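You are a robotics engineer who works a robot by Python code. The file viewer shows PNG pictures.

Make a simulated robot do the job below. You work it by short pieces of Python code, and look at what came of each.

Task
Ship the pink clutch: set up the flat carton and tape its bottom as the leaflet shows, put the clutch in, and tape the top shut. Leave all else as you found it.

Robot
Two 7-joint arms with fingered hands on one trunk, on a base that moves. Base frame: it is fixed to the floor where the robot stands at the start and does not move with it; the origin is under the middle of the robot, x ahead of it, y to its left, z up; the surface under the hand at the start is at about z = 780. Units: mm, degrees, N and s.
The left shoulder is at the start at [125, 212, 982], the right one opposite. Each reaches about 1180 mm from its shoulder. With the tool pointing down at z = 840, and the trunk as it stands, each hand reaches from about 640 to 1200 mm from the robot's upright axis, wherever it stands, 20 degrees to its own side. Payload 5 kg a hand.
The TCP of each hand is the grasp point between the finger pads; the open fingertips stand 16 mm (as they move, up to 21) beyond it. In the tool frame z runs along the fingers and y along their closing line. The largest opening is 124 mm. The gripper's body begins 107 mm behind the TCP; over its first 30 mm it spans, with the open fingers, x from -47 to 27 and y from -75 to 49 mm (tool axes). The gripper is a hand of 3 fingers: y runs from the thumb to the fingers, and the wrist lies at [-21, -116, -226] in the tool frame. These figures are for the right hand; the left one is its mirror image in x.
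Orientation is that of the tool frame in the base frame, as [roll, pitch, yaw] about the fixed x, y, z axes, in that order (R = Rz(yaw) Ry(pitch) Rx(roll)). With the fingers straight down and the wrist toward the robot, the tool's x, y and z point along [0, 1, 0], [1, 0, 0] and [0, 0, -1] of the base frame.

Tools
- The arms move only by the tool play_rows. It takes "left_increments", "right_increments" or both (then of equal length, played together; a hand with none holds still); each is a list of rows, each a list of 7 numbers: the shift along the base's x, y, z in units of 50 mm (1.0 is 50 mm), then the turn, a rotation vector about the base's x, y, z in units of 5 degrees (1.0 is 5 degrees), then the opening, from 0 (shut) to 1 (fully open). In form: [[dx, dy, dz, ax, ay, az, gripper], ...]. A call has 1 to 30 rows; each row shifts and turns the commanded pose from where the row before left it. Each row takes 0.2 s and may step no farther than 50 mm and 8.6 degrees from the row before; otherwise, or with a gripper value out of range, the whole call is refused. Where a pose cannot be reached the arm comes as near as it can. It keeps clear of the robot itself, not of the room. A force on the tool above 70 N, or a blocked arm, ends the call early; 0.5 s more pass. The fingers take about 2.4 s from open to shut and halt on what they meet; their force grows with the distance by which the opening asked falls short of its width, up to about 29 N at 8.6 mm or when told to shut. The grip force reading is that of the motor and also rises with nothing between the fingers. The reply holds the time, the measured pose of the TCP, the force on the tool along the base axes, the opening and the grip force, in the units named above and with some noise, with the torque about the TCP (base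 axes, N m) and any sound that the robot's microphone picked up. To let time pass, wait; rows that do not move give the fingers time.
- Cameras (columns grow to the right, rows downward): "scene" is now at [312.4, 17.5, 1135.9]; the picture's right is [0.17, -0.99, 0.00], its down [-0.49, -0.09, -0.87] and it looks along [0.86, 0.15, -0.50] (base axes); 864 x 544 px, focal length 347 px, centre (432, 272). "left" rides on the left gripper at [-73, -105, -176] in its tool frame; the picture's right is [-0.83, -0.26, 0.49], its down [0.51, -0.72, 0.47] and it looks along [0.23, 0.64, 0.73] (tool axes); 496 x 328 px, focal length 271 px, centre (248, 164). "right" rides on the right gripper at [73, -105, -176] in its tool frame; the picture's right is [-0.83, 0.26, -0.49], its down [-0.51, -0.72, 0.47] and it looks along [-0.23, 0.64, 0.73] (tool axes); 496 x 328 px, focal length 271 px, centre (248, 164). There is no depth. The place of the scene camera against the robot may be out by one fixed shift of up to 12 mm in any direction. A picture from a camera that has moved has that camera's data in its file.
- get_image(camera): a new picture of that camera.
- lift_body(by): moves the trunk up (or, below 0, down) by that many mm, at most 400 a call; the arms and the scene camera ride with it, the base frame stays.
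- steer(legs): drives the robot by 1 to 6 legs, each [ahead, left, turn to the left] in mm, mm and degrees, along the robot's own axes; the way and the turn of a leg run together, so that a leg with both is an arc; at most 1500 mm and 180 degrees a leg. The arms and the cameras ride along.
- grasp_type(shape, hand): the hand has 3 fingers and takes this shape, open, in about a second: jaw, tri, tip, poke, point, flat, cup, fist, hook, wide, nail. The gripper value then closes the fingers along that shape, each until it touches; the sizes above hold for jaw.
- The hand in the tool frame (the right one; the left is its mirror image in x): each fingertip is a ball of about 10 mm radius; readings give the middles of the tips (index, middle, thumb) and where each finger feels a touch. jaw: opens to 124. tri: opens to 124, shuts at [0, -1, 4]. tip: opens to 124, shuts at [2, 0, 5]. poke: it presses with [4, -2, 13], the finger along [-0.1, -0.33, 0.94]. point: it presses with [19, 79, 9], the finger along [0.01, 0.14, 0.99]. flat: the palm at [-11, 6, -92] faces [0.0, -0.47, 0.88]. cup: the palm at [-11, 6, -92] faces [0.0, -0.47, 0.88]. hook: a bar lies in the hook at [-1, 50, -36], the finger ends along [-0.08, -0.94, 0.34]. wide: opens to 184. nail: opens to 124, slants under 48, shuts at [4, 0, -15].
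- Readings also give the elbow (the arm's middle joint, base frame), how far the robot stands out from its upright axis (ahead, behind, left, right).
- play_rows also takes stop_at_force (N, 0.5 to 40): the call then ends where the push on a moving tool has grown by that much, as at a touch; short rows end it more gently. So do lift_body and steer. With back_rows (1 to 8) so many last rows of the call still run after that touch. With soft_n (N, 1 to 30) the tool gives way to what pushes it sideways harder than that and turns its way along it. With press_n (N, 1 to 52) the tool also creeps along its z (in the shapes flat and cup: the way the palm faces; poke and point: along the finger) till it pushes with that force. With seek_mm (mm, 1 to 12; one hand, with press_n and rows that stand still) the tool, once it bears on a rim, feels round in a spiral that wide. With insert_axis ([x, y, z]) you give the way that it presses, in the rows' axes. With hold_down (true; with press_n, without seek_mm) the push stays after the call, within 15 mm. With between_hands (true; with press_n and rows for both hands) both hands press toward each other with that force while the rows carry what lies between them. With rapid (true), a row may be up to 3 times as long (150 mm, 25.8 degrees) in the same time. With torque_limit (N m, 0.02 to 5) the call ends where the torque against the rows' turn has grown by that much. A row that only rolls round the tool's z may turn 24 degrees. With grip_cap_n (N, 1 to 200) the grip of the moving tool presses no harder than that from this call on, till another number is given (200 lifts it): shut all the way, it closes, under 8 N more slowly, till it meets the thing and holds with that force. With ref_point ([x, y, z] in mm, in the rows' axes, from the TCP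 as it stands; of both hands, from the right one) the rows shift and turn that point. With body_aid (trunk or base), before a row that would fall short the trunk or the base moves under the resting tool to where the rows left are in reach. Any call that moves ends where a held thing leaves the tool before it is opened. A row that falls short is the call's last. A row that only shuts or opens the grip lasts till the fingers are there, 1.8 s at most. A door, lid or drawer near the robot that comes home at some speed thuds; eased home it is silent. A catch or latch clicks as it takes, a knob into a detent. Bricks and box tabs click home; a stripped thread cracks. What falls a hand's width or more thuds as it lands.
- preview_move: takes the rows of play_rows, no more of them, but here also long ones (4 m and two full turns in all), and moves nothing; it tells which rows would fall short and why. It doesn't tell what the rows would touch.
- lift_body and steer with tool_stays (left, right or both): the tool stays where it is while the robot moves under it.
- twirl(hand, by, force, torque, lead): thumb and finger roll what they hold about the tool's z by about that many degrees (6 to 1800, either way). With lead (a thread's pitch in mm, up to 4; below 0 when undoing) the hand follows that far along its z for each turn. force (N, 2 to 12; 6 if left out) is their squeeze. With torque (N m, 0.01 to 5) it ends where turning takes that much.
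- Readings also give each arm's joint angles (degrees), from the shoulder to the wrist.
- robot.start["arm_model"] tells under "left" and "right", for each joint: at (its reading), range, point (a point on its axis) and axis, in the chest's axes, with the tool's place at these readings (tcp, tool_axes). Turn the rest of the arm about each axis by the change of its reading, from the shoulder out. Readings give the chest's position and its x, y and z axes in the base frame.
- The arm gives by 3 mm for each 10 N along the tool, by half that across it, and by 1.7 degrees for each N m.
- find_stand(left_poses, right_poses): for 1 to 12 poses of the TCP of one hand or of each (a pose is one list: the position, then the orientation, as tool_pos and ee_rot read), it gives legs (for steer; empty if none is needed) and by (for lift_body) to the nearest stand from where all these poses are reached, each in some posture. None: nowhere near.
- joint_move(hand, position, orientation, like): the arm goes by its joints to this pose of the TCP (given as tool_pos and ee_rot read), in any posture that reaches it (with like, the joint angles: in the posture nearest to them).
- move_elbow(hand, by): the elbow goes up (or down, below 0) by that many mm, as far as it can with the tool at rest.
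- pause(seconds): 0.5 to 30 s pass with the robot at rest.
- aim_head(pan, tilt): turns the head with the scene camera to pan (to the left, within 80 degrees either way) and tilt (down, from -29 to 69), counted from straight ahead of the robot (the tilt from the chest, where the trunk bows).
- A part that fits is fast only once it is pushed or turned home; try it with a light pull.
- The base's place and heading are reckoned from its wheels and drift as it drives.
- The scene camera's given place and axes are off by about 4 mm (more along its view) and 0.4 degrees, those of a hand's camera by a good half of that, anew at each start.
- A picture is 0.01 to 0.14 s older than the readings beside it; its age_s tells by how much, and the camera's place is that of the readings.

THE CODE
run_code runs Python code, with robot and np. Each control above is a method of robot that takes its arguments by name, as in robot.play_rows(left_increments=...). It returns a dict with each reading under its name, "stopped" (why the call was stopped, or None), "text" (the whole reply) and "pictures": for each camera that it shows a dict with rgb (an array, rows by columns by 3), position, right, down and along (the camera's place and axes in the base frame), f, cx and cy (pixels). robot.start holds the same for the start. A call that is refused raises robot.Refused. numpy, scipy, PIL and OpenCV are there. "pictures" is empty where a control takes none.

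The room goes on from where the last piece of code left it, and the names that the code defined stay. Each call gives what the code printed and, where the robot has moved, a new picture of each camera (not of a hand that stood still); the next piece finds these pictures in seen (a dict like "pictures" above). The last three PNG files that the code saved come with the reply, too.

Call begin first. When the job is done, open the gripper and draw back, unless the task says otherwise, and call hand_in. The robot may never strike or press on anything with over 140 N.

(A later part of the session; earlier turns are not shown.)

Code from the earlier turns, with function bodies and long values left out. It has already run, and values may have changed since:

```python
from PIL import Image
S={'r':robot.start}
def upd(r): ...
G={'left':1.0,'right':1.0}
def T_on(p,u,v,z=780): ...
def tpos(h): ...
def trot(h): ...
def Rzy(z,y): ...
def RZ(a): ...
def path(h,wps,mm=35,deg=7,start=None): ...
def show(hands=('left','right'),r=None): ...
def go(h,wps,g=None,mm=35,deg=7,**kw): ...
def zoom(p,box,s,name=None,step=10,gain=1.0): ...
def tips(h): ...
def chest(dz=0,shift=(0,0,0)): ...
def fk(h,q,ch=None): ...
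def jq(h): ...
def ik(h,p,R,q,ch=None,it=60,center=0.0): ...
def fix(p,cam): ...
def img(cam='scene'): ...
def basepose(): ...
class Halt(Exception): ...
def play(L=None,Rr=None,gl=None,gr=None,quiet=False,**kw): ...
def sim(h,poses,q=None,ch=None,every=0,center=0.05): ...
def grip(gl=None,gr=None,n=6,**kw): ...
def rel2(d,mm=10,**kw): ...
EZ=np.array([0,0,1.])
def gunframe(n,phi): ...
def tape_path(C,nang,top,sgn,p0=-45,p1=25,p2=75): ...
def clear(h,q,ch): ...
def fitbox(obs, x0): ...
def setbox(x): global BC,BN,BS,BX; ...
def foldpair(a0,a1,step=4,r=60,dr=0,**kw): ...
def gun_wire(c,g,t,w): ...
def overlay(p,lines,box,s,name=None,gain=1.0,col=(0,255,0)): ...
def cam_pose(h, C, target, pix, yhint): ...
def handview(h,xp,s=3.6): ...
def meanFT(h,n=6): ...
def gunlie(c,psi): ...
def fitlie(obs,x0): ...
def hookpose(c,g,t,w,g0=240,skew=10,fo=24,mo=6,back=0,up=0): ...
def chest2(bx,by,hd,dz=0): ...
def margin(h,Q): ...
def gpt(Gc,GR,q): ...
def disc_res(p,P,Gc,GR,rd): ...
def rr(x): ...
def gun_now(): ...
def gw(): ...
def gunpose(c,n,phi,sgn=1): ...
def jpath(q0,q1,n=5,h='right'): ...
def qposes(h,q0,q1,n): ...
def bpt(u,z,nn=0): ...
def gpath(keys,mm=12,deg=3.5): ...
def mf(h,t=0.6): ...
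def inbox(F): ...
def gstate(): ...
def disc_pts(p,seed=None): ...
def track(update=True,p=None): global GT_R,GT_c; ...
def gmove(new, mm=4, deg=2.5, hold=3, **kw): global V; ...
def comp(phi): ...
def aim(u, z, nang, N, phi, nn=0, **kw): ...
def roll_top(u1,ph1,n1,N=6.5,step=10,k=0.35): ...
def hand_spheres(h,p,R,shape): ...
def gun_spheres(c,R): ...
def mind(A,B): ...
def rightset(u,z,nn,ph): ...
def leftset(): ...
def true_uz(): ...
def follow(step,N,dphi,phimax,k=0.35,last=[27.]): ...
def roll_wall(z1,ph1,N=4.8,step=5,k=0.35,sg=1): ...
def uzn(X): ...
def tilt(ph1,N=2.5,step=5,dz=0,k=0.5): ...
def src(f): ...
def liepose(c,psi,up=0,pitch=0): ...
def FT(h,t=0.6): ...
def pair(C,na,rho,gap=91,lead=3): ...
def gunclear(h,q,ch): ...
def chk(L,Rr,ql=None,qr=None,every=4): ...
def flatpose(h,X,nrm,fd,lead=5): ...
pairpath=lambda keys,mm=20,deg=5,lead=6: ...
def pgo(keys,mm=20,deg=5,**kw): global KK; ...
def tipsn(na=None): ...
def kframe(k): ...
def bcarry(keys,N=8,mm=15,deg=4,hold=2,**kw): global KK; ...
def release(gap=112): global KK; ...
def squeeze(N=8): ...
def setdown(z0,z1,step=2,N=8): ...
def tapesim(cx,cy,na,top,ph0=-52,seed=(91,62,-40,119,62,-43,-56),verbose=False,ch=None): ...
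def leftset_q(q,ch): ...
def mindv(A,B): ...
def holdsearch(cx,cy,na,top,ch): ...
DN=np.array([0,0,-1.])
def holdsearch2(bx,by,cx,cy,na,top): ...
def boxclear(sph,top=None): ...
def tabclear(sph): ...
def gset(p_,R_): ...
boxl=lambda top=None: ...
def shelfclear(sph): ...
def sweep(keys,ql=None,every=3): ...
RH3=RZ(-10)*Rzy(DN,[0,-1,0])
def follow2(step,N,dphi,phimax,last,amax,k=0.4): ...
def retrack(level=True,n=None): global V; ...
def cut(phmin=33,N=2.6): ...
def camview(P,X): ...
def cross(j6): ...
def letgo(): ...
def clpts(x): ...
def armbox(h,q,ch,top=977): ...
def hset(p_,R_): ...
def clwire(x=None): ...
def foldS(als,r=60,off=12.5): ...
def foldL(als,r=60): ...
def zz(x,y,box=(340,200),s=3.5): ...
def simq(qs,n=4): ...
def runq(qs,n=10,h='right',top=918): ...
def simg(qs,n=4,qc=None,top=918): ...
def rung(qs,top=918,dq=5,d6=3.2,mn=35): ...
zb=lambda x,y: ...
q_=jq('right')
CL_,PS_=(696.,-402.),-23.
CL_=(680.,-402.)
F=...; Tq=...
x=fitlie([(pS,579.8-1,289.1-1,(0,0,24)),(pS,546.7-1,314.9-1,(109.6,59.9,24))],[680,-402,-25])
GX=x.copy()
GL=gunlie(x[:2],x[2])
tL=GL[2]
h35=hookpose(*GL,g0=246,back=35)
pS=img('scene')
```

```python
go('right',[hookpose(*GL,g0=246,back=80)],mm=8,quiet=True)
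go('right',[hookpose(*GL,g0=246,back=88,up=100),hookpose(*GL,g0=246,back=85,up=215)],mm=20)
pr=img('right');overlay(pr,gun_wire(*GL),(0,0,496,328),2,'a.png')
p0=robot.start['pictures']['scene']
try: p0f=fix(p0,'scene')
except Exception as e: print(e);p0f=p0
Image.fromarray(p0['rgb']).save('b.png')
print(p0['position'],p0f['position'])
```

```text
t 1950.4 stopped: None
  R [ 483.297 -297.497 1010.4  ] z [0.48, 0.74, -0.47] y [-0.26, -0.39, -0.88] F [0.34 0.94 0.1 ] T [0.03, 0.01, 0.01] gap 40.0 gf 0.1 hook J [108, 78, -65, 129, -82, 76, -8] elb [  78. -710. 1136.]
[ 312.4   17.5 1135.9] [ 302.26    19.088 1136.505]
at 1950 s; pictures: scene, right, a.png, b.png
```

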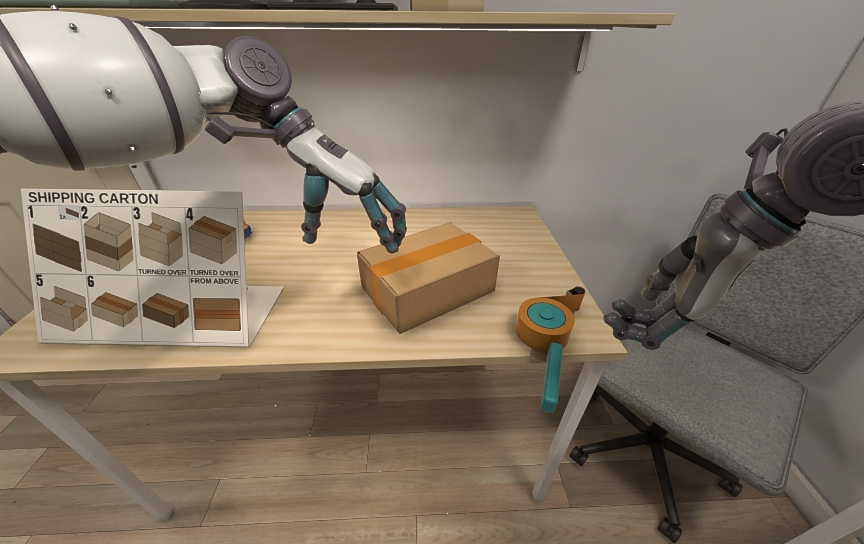

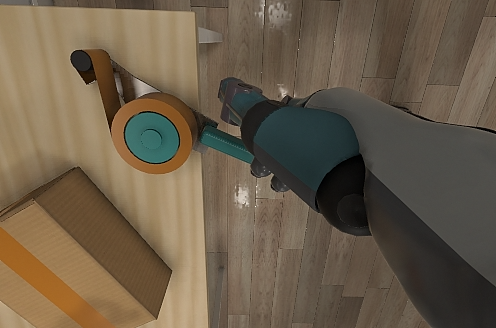

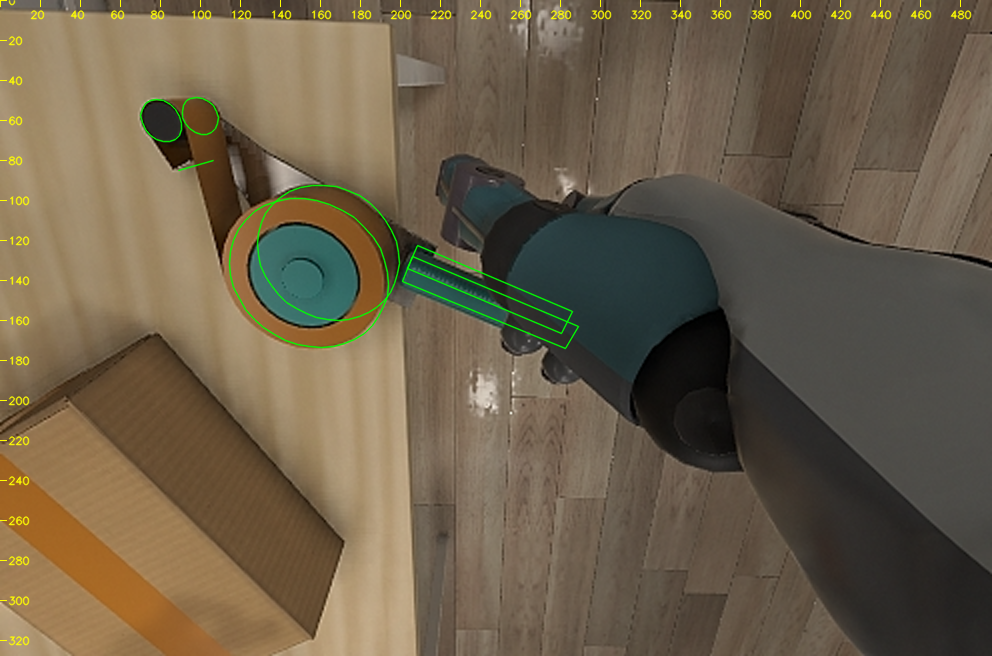

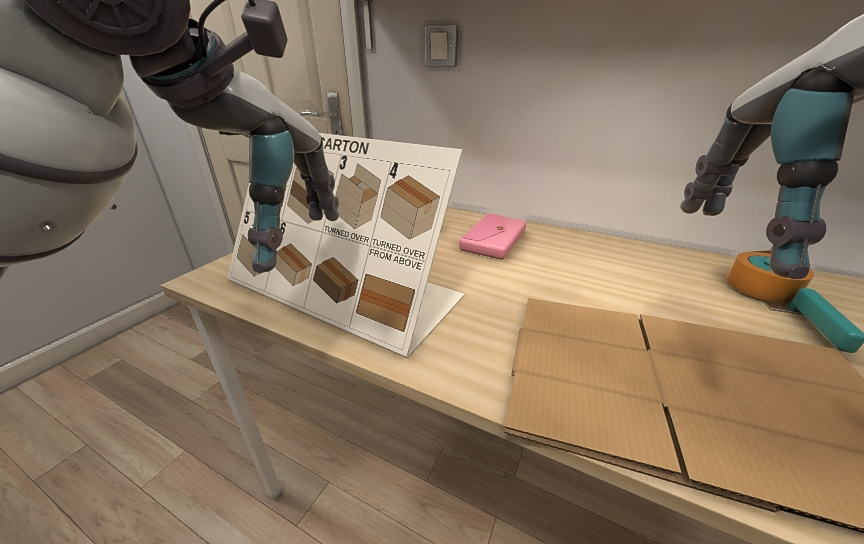

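```python
pS=img('scene')
print('start leaflet',T_on(p0f,408,356,780),T_on(p0f,464,293,780),'table FL',T_on(p0f,162,286,779.5))
zoom(pS,(220,270,300,360),9,'a.png',10)
print('now leaflet',T_on(pS,247.5-1,345.5-2,780),T_on(pS,283.5-1,287-2,780),'table FR',T_on(pr,197,12.3,779.5),T_on(pS,626-1,353-2,779.5))
g0=gunlie((1183,-249),7.5)
overlay(p0f,gun_wire(*g0),(700,220,864,370),6,'b.png')
x=fitlie([(pr,80.5,60.3,(0,0,24)),(pr,152,137.3,(109.6,59.9,24)),(pr,201,142,(168,41,14))],GX);GX=x.copy();GL=gunlie(x[:2],x[2])
```

```text
start leaflet [599.254 306.062 780.   ] [788.421 297.88  780.   ] table FL [544.716 815.733 779.5  ]
now leaflet [611.726 295.234 780.   ] [798.423 277.505 780.   ] table FR [ 551.492 -458.724  779.5  ] [ 553.498 -454.586  779.5  ]
gun [ 687.218 -401.923  -24.158] [-0.3 -0.6  1.5  1.3 -1.3 -0.6]
at 1950 s; pictures: a.png, b.png
```

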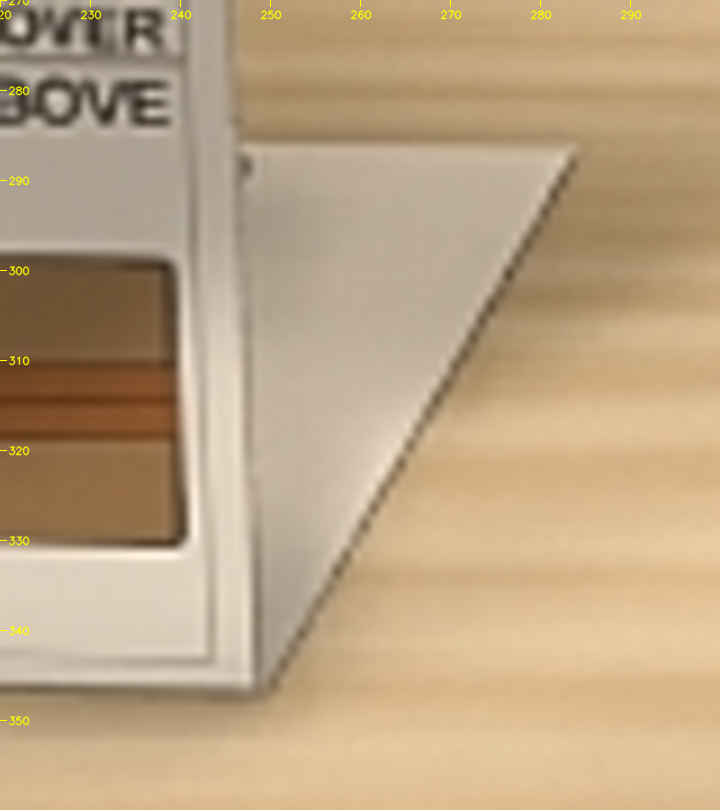

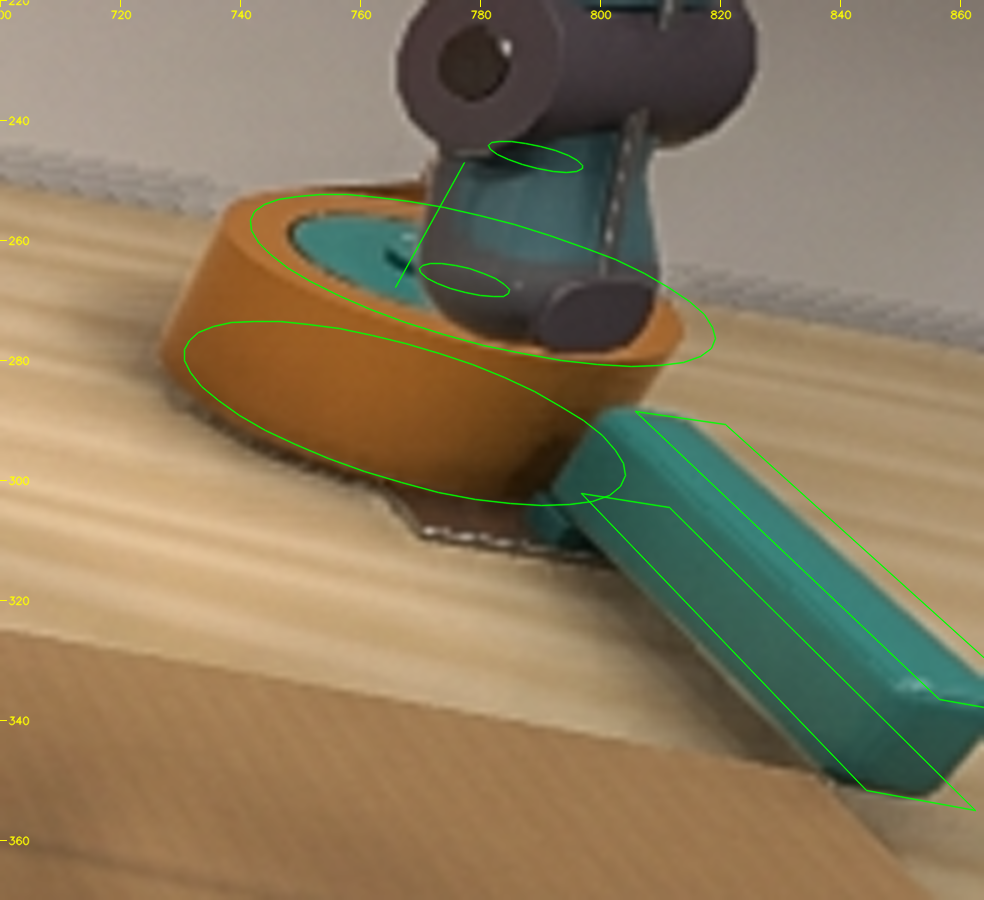

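```python
def pinch(c,psi,up=0):
    c_,g_,t_,w_=gunlie(c,psi);return (c_+g_*207+t_*31+EZ*(3+up),Rzy(DN,t_))
ps=path('left',[(np.array([545,110,1030.]),RZ(15)*RH3)],16,4);Q,w=sim('left',ps,center=0);print(w,min(clear('left',q,chest())[0] for q in Q),Q[-1].round(),clear('left',Q[-1],chest2(40,-37,-0.6)),fk('left',Q[-1],chest2(40,-37,-0.6))[3][[3,5]].round())
play(L=ps,quiet=True)
r=upd(robot.grasp_type(shape='jaw',hand='right'));G['right']=1.0
ph_=pinch(GX[:2],GX[2],170)
qp=ik('right',*ph_,np.array([105,68,-62,122,88,-66,0.]),it=60,center=0.02)[0];print(qp)
q2=np.array([102,72,-47,122,19,24,7.]);q1=q2.copy();q1[5]=-24
simq([q2,q1,qp],3)
```

```text
0.0005977588910064614 154.7620978076499 [ 144.   55. -105.  107.  126.  -60.  -41.] (np.float64(109.14099554782987), 'shelf') [[ 417.  544. 1255.]
 [ 727.  227. 1256.]]
[104.084  67.731 -60.578 115.418 101.886 -69.115 -21.54 ]
[106, 76, -59, 126, -48, 59, -3] tcp [ 458. -190. 1124.] wr [ 399. -408. 1243.] elb [  93. -708. 1129.] box 278 shelf 395 left 224 arm 377 table
[104, 74, -53, 124, -15, 41, 2] tcp [ 469. -165. 1269.] wr [ 408. -412. 1266.] elb [ 107. -703. 1122.] box 382 shelf 356 left 219 arm 390 table
[102, 72, -47, 122, 19, 24, 7] tcp [ 517. -200. 1373.] wr [ 416. -418. 1289.] elb [ 120. -698. 1113.] box 418 shelf 314 left 317 arm 416 shelf
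[102, 72, -47, 122, 19, 8, 7] tcp [ 577. -236. 1363.] wr [ 416. -418. 1289.] elb [ 120. -698. 1113.] box 412 shelf 270 left 323 arm 416 shelf
[102, 72, -47, 122, 19, -8, 7] tcp [ 624. -284. 1345.] wr [ 416. -418. 1289.] elb [ 120. -698. 1113.] box 406 shelf 241 left 353 arm 409 shelf
[102, 72, -47, 122, 19, -24, 7] tcp [ 656. -342. 1321.] wr [ 416. -418. 1289.] elb [ 120. -698. 1113.] box 398 shelf 211 left 393 arm 405 shelf
[103, 71, -52, 120, 47, -39, -3] tcp [ 673. -350. 1184.] wr [ 440. -414. 1263.] elb [ 132. -693. 1109.] box 286 shelf 184 left 367 arm 377 table
[103, 69, -56, 118, 74, -54, -12] tcp [ 620. -326. 1053.] wr [ 463. -409. 1235.] elb [ 144. -688. 1105.] box 162 shelf 301 left 302 arm 365 table
[104, 68, -61, 115, 102, -69, -22] tcp [ 511. -289.  980.] wr [ 483. -403. 1205.] elb [ 155. -682. 1101.] box 172 shelf 361 left 258 arm 358 shelf
at 1953 s; pictures: scene, right, left
```

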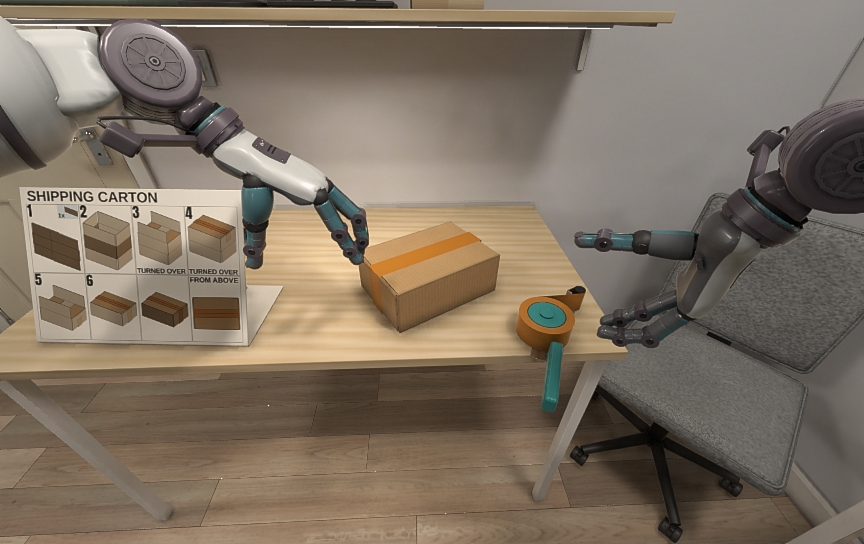

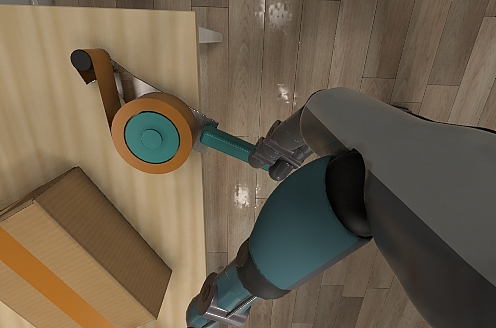

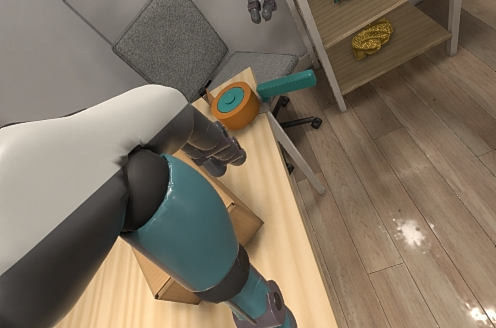

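```python
runq([q2],top=886)
q_=jq('right');q_[5]=-24;runq([q_],top=886)
if jq('right')[5]<-10:
    runq([qp],top=886);go('right',[ph_],g=0.55)
    pr=img('right');overlay(pr,gun_wire(*GL),(0,0,496,328),2,'a.png')
```

```text
min clear 275 14
Traceback (most recent call last):
  File "code325", line 1, in <module>
    runq([q2],top=886)
    ~~~~^^^^^^^^^^^^^^
  File "code267", line 8, in runq
    return play(Rr=ps) if h=='right' else play(L=ps)
           ~~~~^^^^^^^
  File "code35", line 13, in play
    r=upd(robot.play_rows(**aa,**kw))
          ~~~~~~~~~~~~~~~^^^^^^^^^^^
Refused: row 3 steps farther than a row can; nothing moved
at 1955 s; pictures: scene
```

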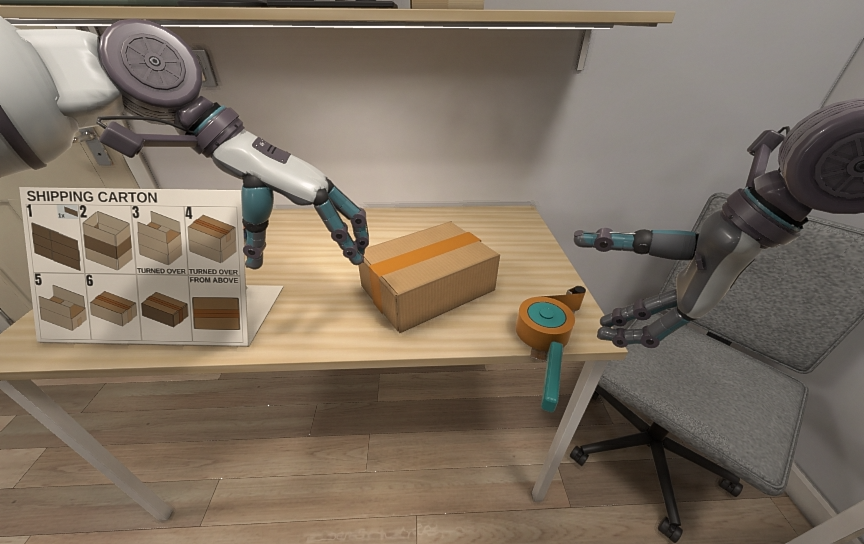

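```python
def runq(qs,h='right',top=886):
    qc=jq(h);off=tpos(h)-fk(h,qc)[0];ps=[]
    for q in qs:
        m=max(2,int(np.ceil(max(np.abs(q-qc).max()/5.5,abs(q[5]-qc[5])/3.5))));ps+=qposes(h,qc,q,m);qc=q
    ps=[(p_+off,R_) for p_,R_ in ps]
    mc=min(min(boxclear(hset(*x),top),shelfclear(hset(*x))) for x in ps);print('min clear',round(mc),len(ps))
    if mc<35: raise Halt('near')
    return play(Rr=ps) if h=='right' else play(L=ps)
runq([q2])
q_=jq('right');q_[5]=-24;runq([q_])
if jq('right')[5]<-10:
    runq([qp]);go('right',[ph_],g=0.55)
    pr=img('right');overlay(pr,gun_wire(*GL),(0,0,496,328),2,'a.png')
```

```text
min clear 275 19
t 1961.2 stopped: None
  R [ 517.108 -200.472 1369.   ] z [0.77, 0.58, 0.26] y [-0.63, 0.68, 0.36] F [-0.125  0.066 -0.3  ] T [0.01, 0.0, 0.03] gap 117.2 gf 0.1 jaw J [97, 71, -42, 122, 14, 24, 12] elb [ 123. -698. 1102.]
min clear 214 14
t 1964.5 stopped: None
  R [ 653.81 -350.04 1333.6 ] z [0.99, -0.16, -0.01] y [0.14, 0.82, 0.56] F [ 0.22  -0.037 -0.2  ] T [-0.03, 0.0, 0.02] gap 117.2 gf 0.0 jaw J [97, 71, -41, 122, 14, -24, 11] elb [ 122. -696. 1102.]
min clear 167 16
t 1968.3 stopped: None
  R [ 512.258 -289.27   980.1  ] z [0.0, 0.0, -1.0] y [0.41, 0.91, 0.01] F [-0.818 -1.087  0.4  ] T [0.03, 0.02, 0.06] gap 117.2 gf 0.1 jaw J [105, 68, -61, 115, 102, -69, -22] elb [ 155. -684. 1103.]
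t 1969.0 stopped: None
  R [ 512.712 -290.072  981.1  ] z [-0.0, -0.01, -1.0] y [0.41, 0.91, -0.01] F [0.133 0.25  0.2  ] T [-0.02, 0.02, 0.0] gap 90.3 gf 0.0 jaw J [105, 68, -61, 115, 102, -69, -21] elb [ 155. -682. 1106.]
at 1969 s; pictures: scene, right, a.png
```

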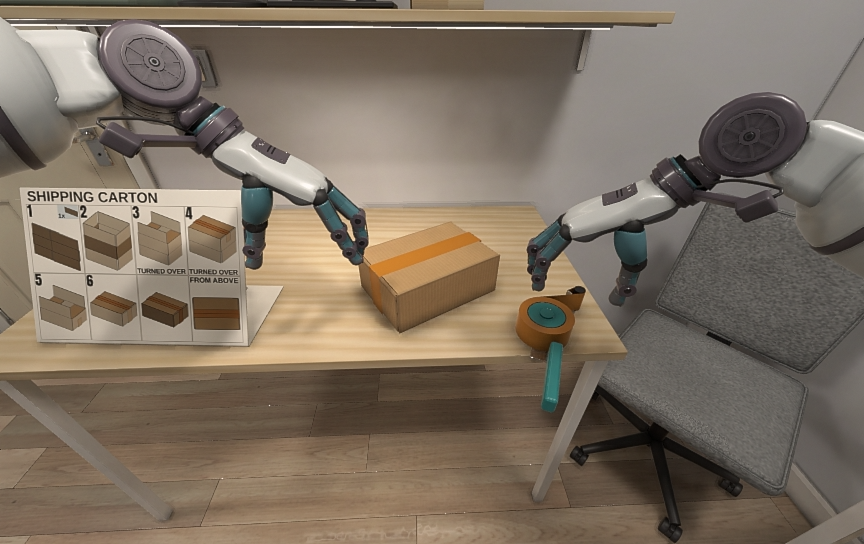

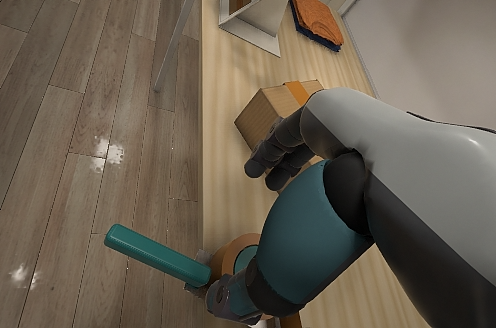

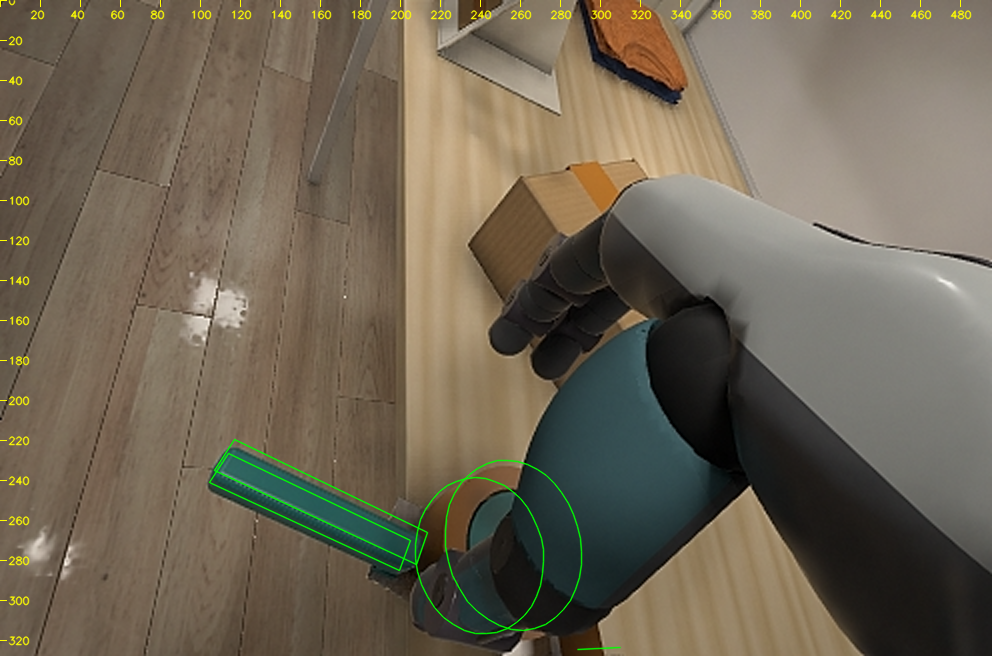

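```python
GX=GX-np.r_[GL[2][:2]*2,0];GL=gunlie(GX[:2],GX[2])
go('right',[pinch(GX[:2],GX[2],45)],g=0.55,mm=15,quiet=True)
go('right',[pinch(GX[:2],GX[2],0)],mm=5,stop_at_force=3,quiet=True)
print(S['r']['stopped'],tpos('right'))
pr=img('right');overlay(pr,gun_wire(*GL),(0,0,496,328),2,'a.png')
for g_ in (0.35,0.25,0.18,0.12):
    play(Rr=[pinch(GX[:2],GX[2],0)]*4,gr=g_,quiet=True);F,Tq=FT('right',0.5);print(g_,S['r']['right_finger_gap'],S['r']['right_grip_force'],F,Tq.round(2),S['r'].get('right_touch'))
pS=img('scene');overlay(pS,gun_wire(*GL),(480,240,680,440),4.5,'c.png');None
```

```text
None [ 509.872 -291.045  811.6  ]
0.35 43.7 0.1 [-0.283  0.07   0.26 ] [-0.02  0.03  0.02] None
0.25 30.6 0.1 [ 0.146  0.139 -0.04 ] [-0.01  0.01  0.02] None
t 1979.0 stopped: stopped in row 4 (right hand): the held thing left the tool; the commanded pose is now the measured one
  R [ 511.912 -289.167  807.4  ] z [-0.0, 0.0, -1.0] y [0.41, 0.91, 0.0] F [ 0.383  0.117 -1.   ] T [0.02, -0.0, -0.02] gap 21.1 gf 0.2 jaw J [91, 68, -67, 114, 93, -54, -28] elb [ 139. -681. 1055.]
   > left_mean force: [-0.08, -0.3, -0.24]
   > right_mean force: [-0.29, -0.32, -0.11]
   > stopped in row 4 (right hand): the held thing left the tool; the commanded pose is now the measured one
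Traceback (most recent call last):
  File "code327", line 7, in <module>
    play(Rr=[pinch(GX[:2],GX[2],0)]*4,gr=g_,quiet=True);F,Tq=FT('right',0.5);print(g_,S['r']['right_finger_gap'],S['r']['right_grip_force'],F,Tq.round(2),S['r'].get('right_touch'))
    ~~~~^^^^^^^^^^^^^^^^^^^^^^^^^^^^^^^^^^^^^^^^^^^^^^^
  File "code35", line 16, in play
    if bad: show(hs); raise Halt(r['stopped'] or 'out of reach')
                      ^^^^^^^^^^^^^^^^^^^^^^^^^^^^^^^^^^^^^^^^^^
Halt: stopped in row 4 (right hand): the held thing left the tool; the commanded pose is now the measured one
at 1979 s; pictures: scene, right, a.png
```

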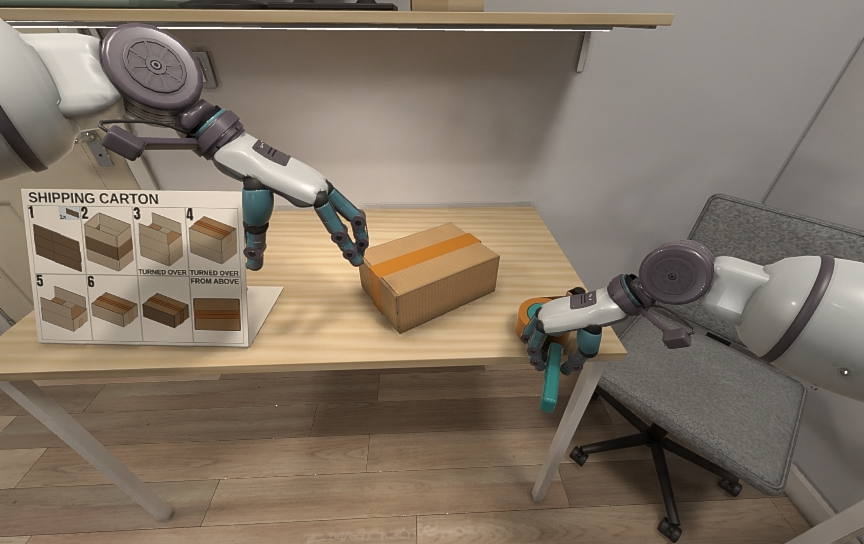

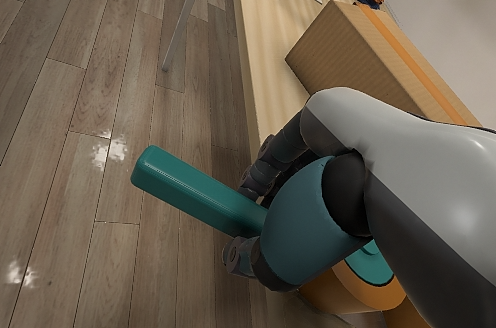

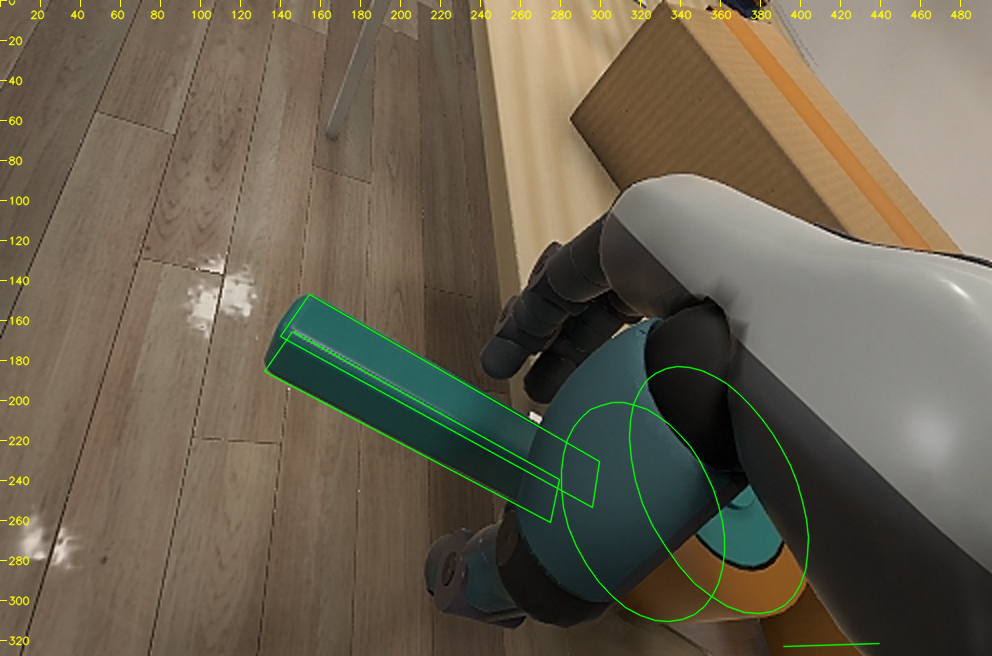

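```python
P_=(tpos('right')+[0,0,2],trot('right'))
for g_ in (0.1,0.0):
    play(Rr=[P_]*5,gr=g_,quiet=True);F,Tq=FT('right',0.5);print(g_,tpos('right'),S['r']['right_finger_gap'],S['r']['right_grip_force'],F,Tq.round(2),S['r'].get('right_touch'))
pS=img('scene');overlay(pS,gun_wire(*GL),(480,240,680,440),4.5,'c.png')
pr=img('right');overlay(pr,gun_wire(*GL),(0,0,496,328),2,'a.png');None
```

```text
0.1 [ 511.022 -289.334  808.6  ] 16.7 13.9 [ 0.472  0.165 -0.25 ] [ 0.06 -0.02 -0.01] [[8.6, 10.7, 5.6], [-16.5, 10.7, 5.3], [0.4, -10.4, 2.9]]
0.0 [ 511.633 -288.938  809.9  ] 15.3 29.4 [-0.424  0.362 -1.49 ] [-0.01  0.03  0.02] [[6.9, 11.4, 5.3], [-16.0, 11.5, 4.9], [0.3, -11.8, 2.7]]
at 1983 s; pictures: scene, right, c.png, a.png
```

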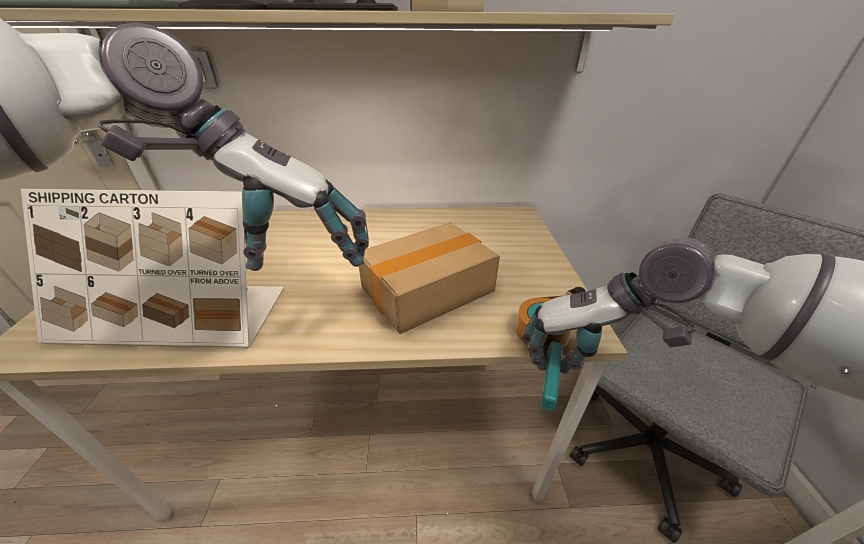

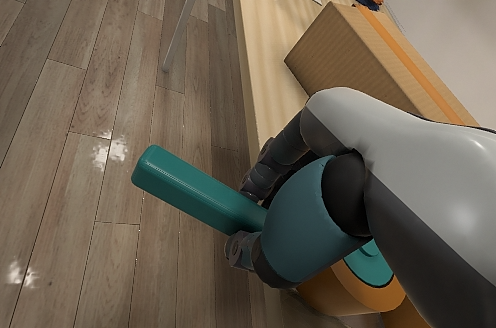

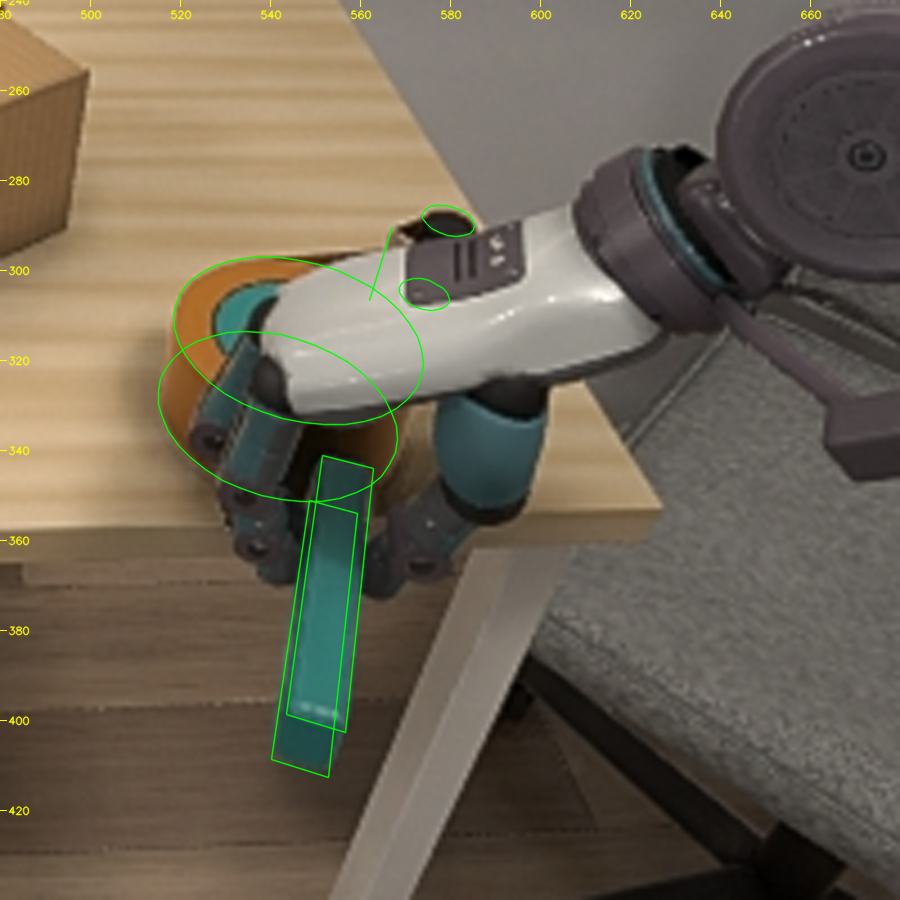

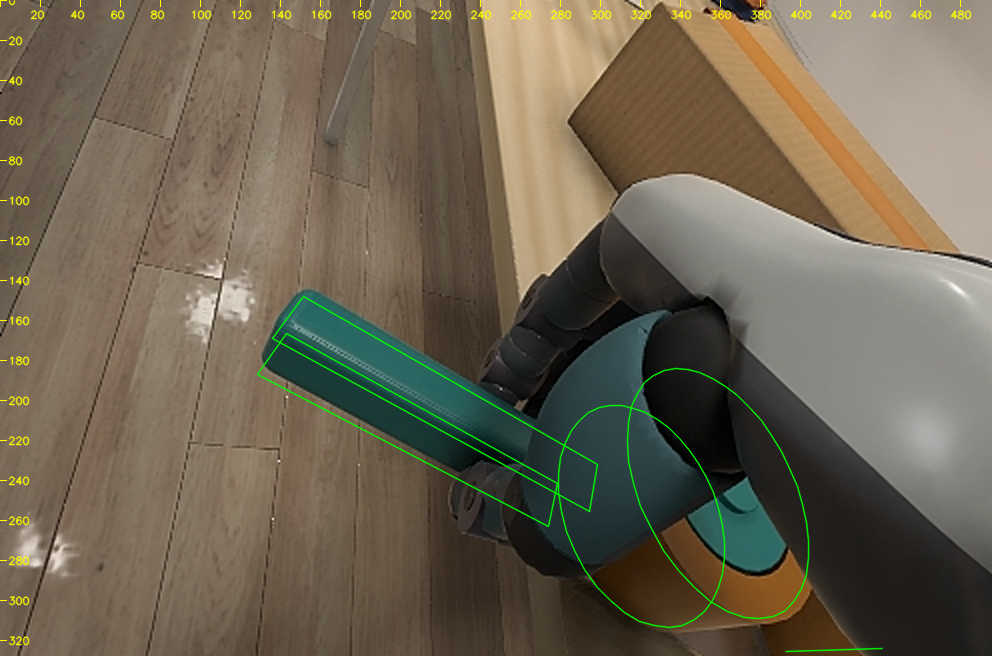

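```python
print([l for l in S['r']['text'].split('\n') if 'stands' in l or 'trunk' in l])
def kpath(keys,mm=8,deg=1.2):
    out=[];ks=[]
    for a,b in zip(keys[:-1],keys[1:]):
        a=np.array(a,float);b=np.array(b,float);n=max(1,int(np.ceil(np.linalg.norm((a-b)[:2])/mm)),int(np.ceil(abs(a[2]-b[2])/deg)))
        for f in np.linspace(0,1,n+1)[1:]:
            k=a*(1-f)+b*f;out.append(pinch(k[:2],k[2],-0.5));ks.append(k)
    return out,ks
def kclear(k):
    c,g,t,w=gunlie(k[:2],k[2]);return boxclear([(c+g*a+t*31,16) for a in range(170,300,16)]+[(c+g*109.6+t*59.9,55),(c,15)]+hand_spheres('right',*pinch(k[:2],k[2]),'jaw'),886)
KA=[tuple(GX),(790,-400,-10),(900,-398,0)];KB=[KA[-1],(1030,-370,5),(1130,-300,7),(1181,-261,7)]
pa,ka=kpath(KA);pb,kb=kpath(KB)
print([round(kclear(k)) for k in ka[::3]],[round(kclear(k)) for k in kb[::3]])
Q,w=sim('right',pa,every=10);print(w,min(clear('right',q,chest())[0] for q in Q))
c2=chest2(50,-37,-0.6);q_=ik('right',*pa[-1],Q[-1],c2,it=60)[0]
Q2,w=sim('right',pb,q=q_,ch=c2,every=10);print(w,[(round(clear('right',q,c2)[0]),round(armbox('right',q,c2,886))) for q in Q2[::8]])
play(Rr=pa[:14]+[pa[13]]*2);print(ka[13])
pS=img('scene');overlay(pS,gun_wire(*gunlie(ka[13][:2],ka[13][2])),(460,220,660,420),4.5,'c.png');None
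```

```text
['trunk travel left (down, up): [-348.0, 216.0]', 'stands out: [748.0, 285.0, 673.0, 730.0]']
[103, 89, 75, 63, 53, 45, 40, 40, 45] [52, 59, 57, 57, 58, 65, 68, 67, 66, 65, 64, 63, 60, 58]
0 [ 91.  67. -67. 113.  94. -55. -30.] err 0 0 elb [ 141. -680. 1054.] wr [ 490. -409. 1035.]
10 [ 91.  61. -62.  98. 103. -67. -51.] err 0 0 elb [ 184. -653. 1031.] wr [ 575. -444. 1035.]
20 [ 94.  52. -59.  80. 105. -77. -66.] err 0 0 elb [ 241. -609. 1016.] wr [ 661. -469. 1035.]
26 [ 97.  46. -60.  68. 105. -83. -75.] err 0 0 elb [ 281. -574. 1018.] wr [ 714. -483. 1035.]
1.2972523805673507e-05 175.59699960369133
0 [ 86.  66. -57. 101. 108. -74. -65.] err 0 0 elb [ 323. -675. 1034.] wr [ 722. -482. 1035.]
10 [ 90.  56. -57.  87. 107. -80. -70.] err 0 0 elb [ 390. -632. 1015.] wr [ 803. -475. 1035.]
20 [ 96.  47. -60.  74. 106. -84. -75.] err 0 0 elb [ 454. -580. 1015.] wr [ 878. -455. 1035.]
30 [101.  37. -62.  60. 104. -86. -79.] err 0 0 elb [ 512. -516. 1023.] wr [ 943. -415. 1035.]
40 [105.  26. -63.  43. 102. -88. -85.] err 0 0 elb [ 563. -435. 1039.] wr [1001. -372. 1035.]
41 [106.  25. -63.  41. 102. -88. -86.] err 0 0 elb [ 568. -425. 1042.] wr [1007. -368. 1035.]
6.947832939366447e-05 [(178, 224), (177, 218), (177, 227), (172, 208), (171, 174), (176, 150)]
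t 1985.9 stopped: None
  R [ 598.451 -336.221  810.9  ] z [0.0, -0.0, -1.0] y [0.16, 0.99, -0.0] F [ 0.582  0.492 -1.6  ] T [0.06, 0.02, 0.02] gap 14.6 gf 29.0 jaw J [95, 59, -65, 93, 106, -68, -56] elb [ 201. -645. 1036.]
   > left_mean force: [-0.21, 0.5, -0.21]
   > right_mean force: [-0.31, -0.38, -1.48]
   > right_touch: [[9.6, 9.9, 3.6], [-15.6, 11.5, 5.5], [0.3, -10.8, 2.3]]
[ 797.857 -399.857   -9.286]
at 1986 s; pictures: scene, right, c.png
```

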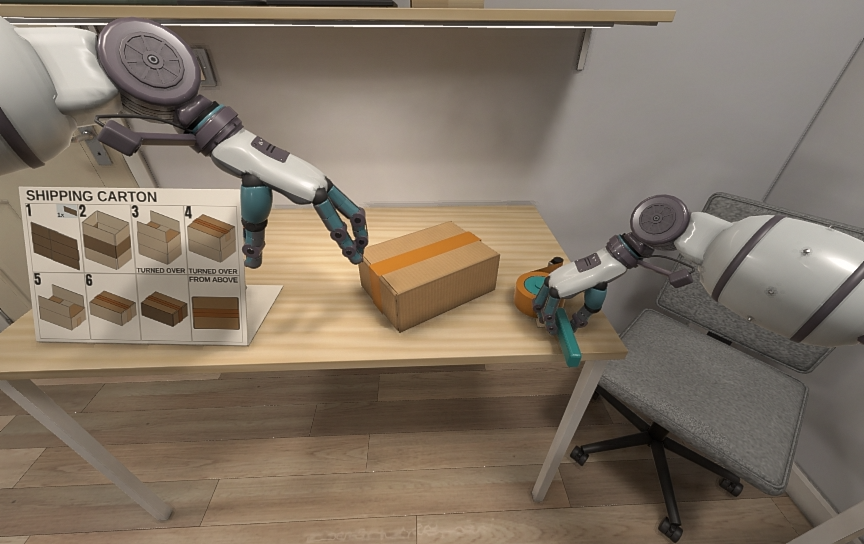

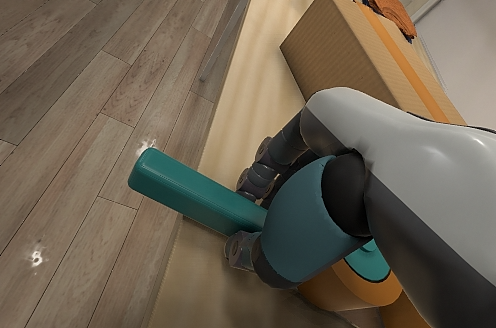

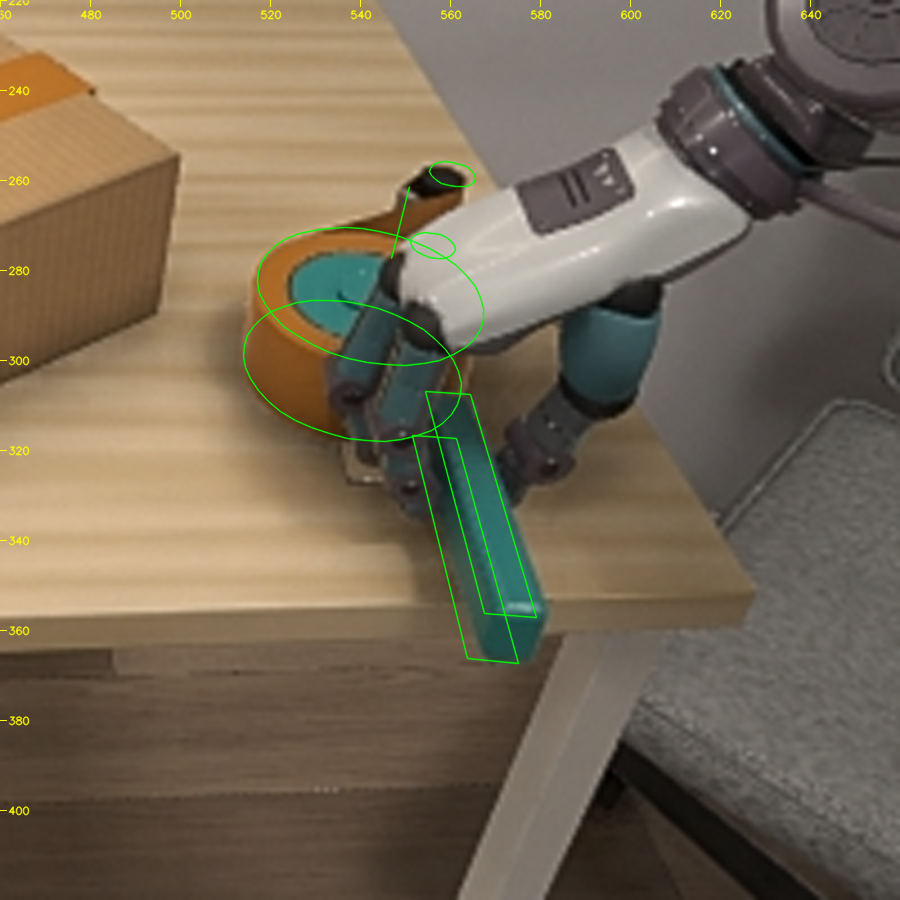

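```python
play(Rr=pa[14:]+[pa[-1]]*2,quiet=True);print(tpos('right'),FT('right'))
r=upd(robot.steer(legs=[[172,0,0]],tool_stays='right'));print(basepose());show()
print(clear('left',jq('left'),chest()))
pS=img('scene');overlay(pS,gun_wire(*gunlie(KA[-1][:2],KA[-1][2]))+boxl(885),(420,200,700,420),3.4,'c.png');None
```

```text
[ 693.31  -368.079  809.   ] (array([ 0.57 ,  0.289, -0.27 ]), array([0.045, 0.024, 0.   ]))
(array([ 42.885, -36.977]), -0.9)
t 1993.7 stopped: None
  L [ 716.731  105.983 1029.1  ] z [-0.0, 0.0, -1.0] y [0.08, -1.0, -0.0] F [-0.831 -0.359 -0.2  ] T [0.03, -0.01, 0.01] gap 123.1 gf 0.0 jaw J [145, 55, -105, 107, 126, -60, -41] elb [ 419.  541. 1250.]
  R [ 693.842 -370.844  807.8  ] z [-0.0, 0.0, -1.0] y [0.01, 1.0, 0.0] F [ 0.661 -0.111  0.   ] T [0.03, -0.0, 0.06] gap 14.5 gf 29.0 jaw J [92, 67, -64, 101, 111, -71, -65] elb [ 315. -681. 1047.]
   > right_touch: [[8.3, 10.5, 4.4], [-16.2, 9.8, 5.2], [-0.1, -11.3, 3.6]]
(np.float64(105.77984536777797), 'shelf')
at 1994 s; pictures: scene, right, left, c.png
```

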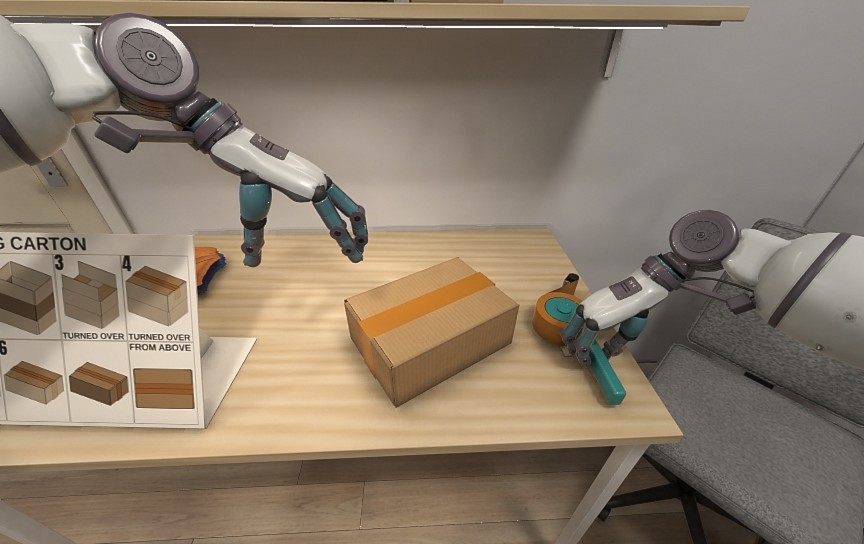

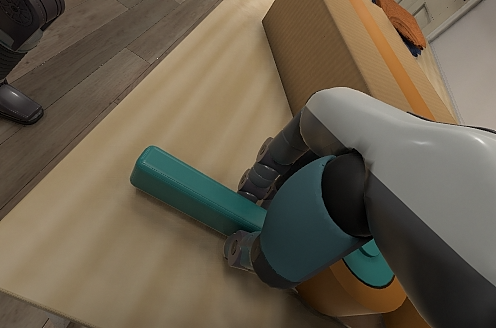

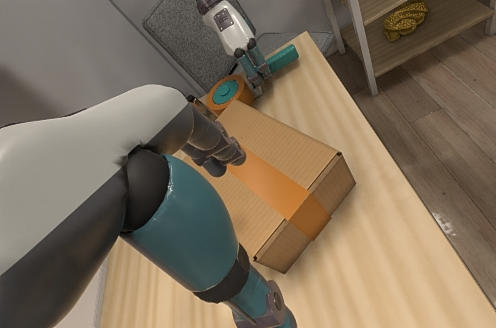

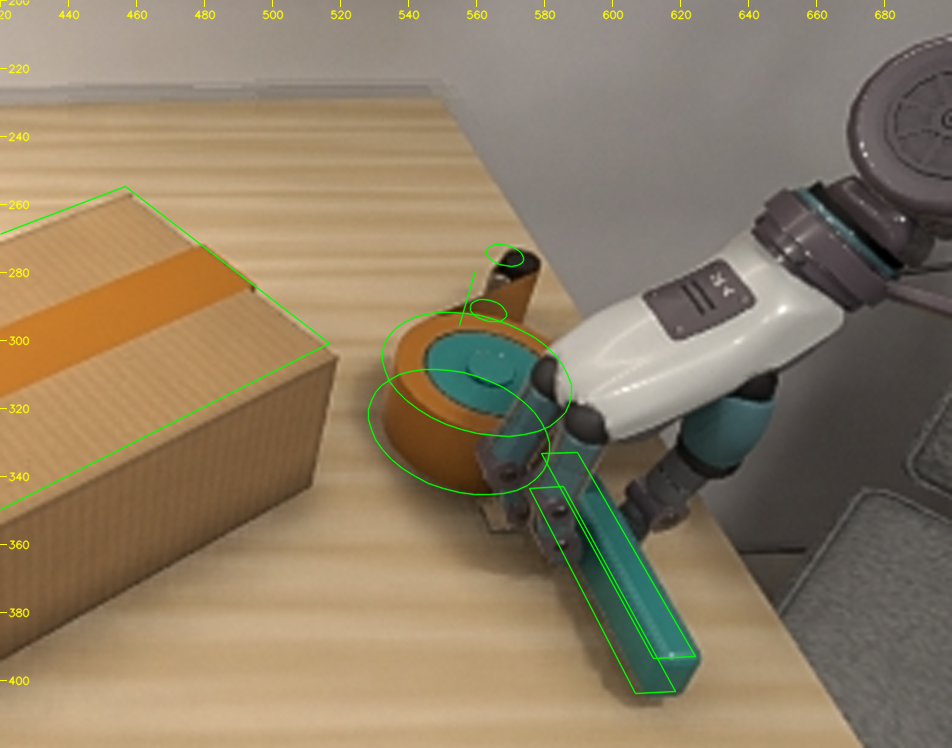

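```python
print('back right corner',T_on(pS,550-1,229.5-2,779.5),'front right',T_on(pS,681-1,436-2,779.5),'leaflet',T_on(pS,204-1,428-2,780),T_on(pS,256-1,338.5-2,780))
Q2,w=sim('right',pb,every=20);print(w)
play(Rr=pb[:30]+[pb[29]]*0,quiet=True)
play(Rr=pb[30:]+[pb[-1]]*3)
pS=img('scene');overlay(pS,gun_wire(*gunlie((1181,-261),7)),(420,190,600,310),5.5,'c.png');None
```

```text
back right corner [1207.907 -467.427  779.5  ] front right [ 552.912 -455.163  779.5  ] leaflet [608.826 291.236 780.   ] [798.114 275.523 780.   ]
0 [ 92.  66. -63. 100. 110. -72. -65.] err 0 0 elb [ 324. -677. 1044.] wr [ 722. -482. 1035.]
20 [ 99.  46. -62.  72. 107. -84. -76.] err 0 0 elb [ 453. -578. 1017.] wr [ 878. -455. 1035.]
40 [107.  24. -63.  40. 102. -88. -86.] err 0 0 elb [ 562. -426. 1041.] wr [1001. -372. 1035.]
41 [108.  23. -63.  38. 102. -89. -87.] err 0 0 elb [ 567. -415. 1044.] wr [1007. -368. 1035.]
0.0001034319558251612
t 2003.2 stopped: None
  R [ 973.819 -256.072  809.5  ] z [-0.0, 0.0, -1.0] y [-0.12, 0.99, 0.0] F [-0.778  0.494 -1.7  ] T [0.05, 0.01, 0.02] gap 13.9 gf 29.4 jaw J [108, 22, -65, 36, 104, -88, -88] elb [ 569. -415. 1050.]
   > left_mean force: [-0.38, 0.22, -0.1]
   > right_mean force: [-0.36, -0.23, -1.46]
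   > right_touch: [[8.9, 11.2, 5.0], [-15.0, 10.4, 5.0], [-0.2, -11.0, 3.7]]
at 2003 s; pictures: scene, right, c.png
```

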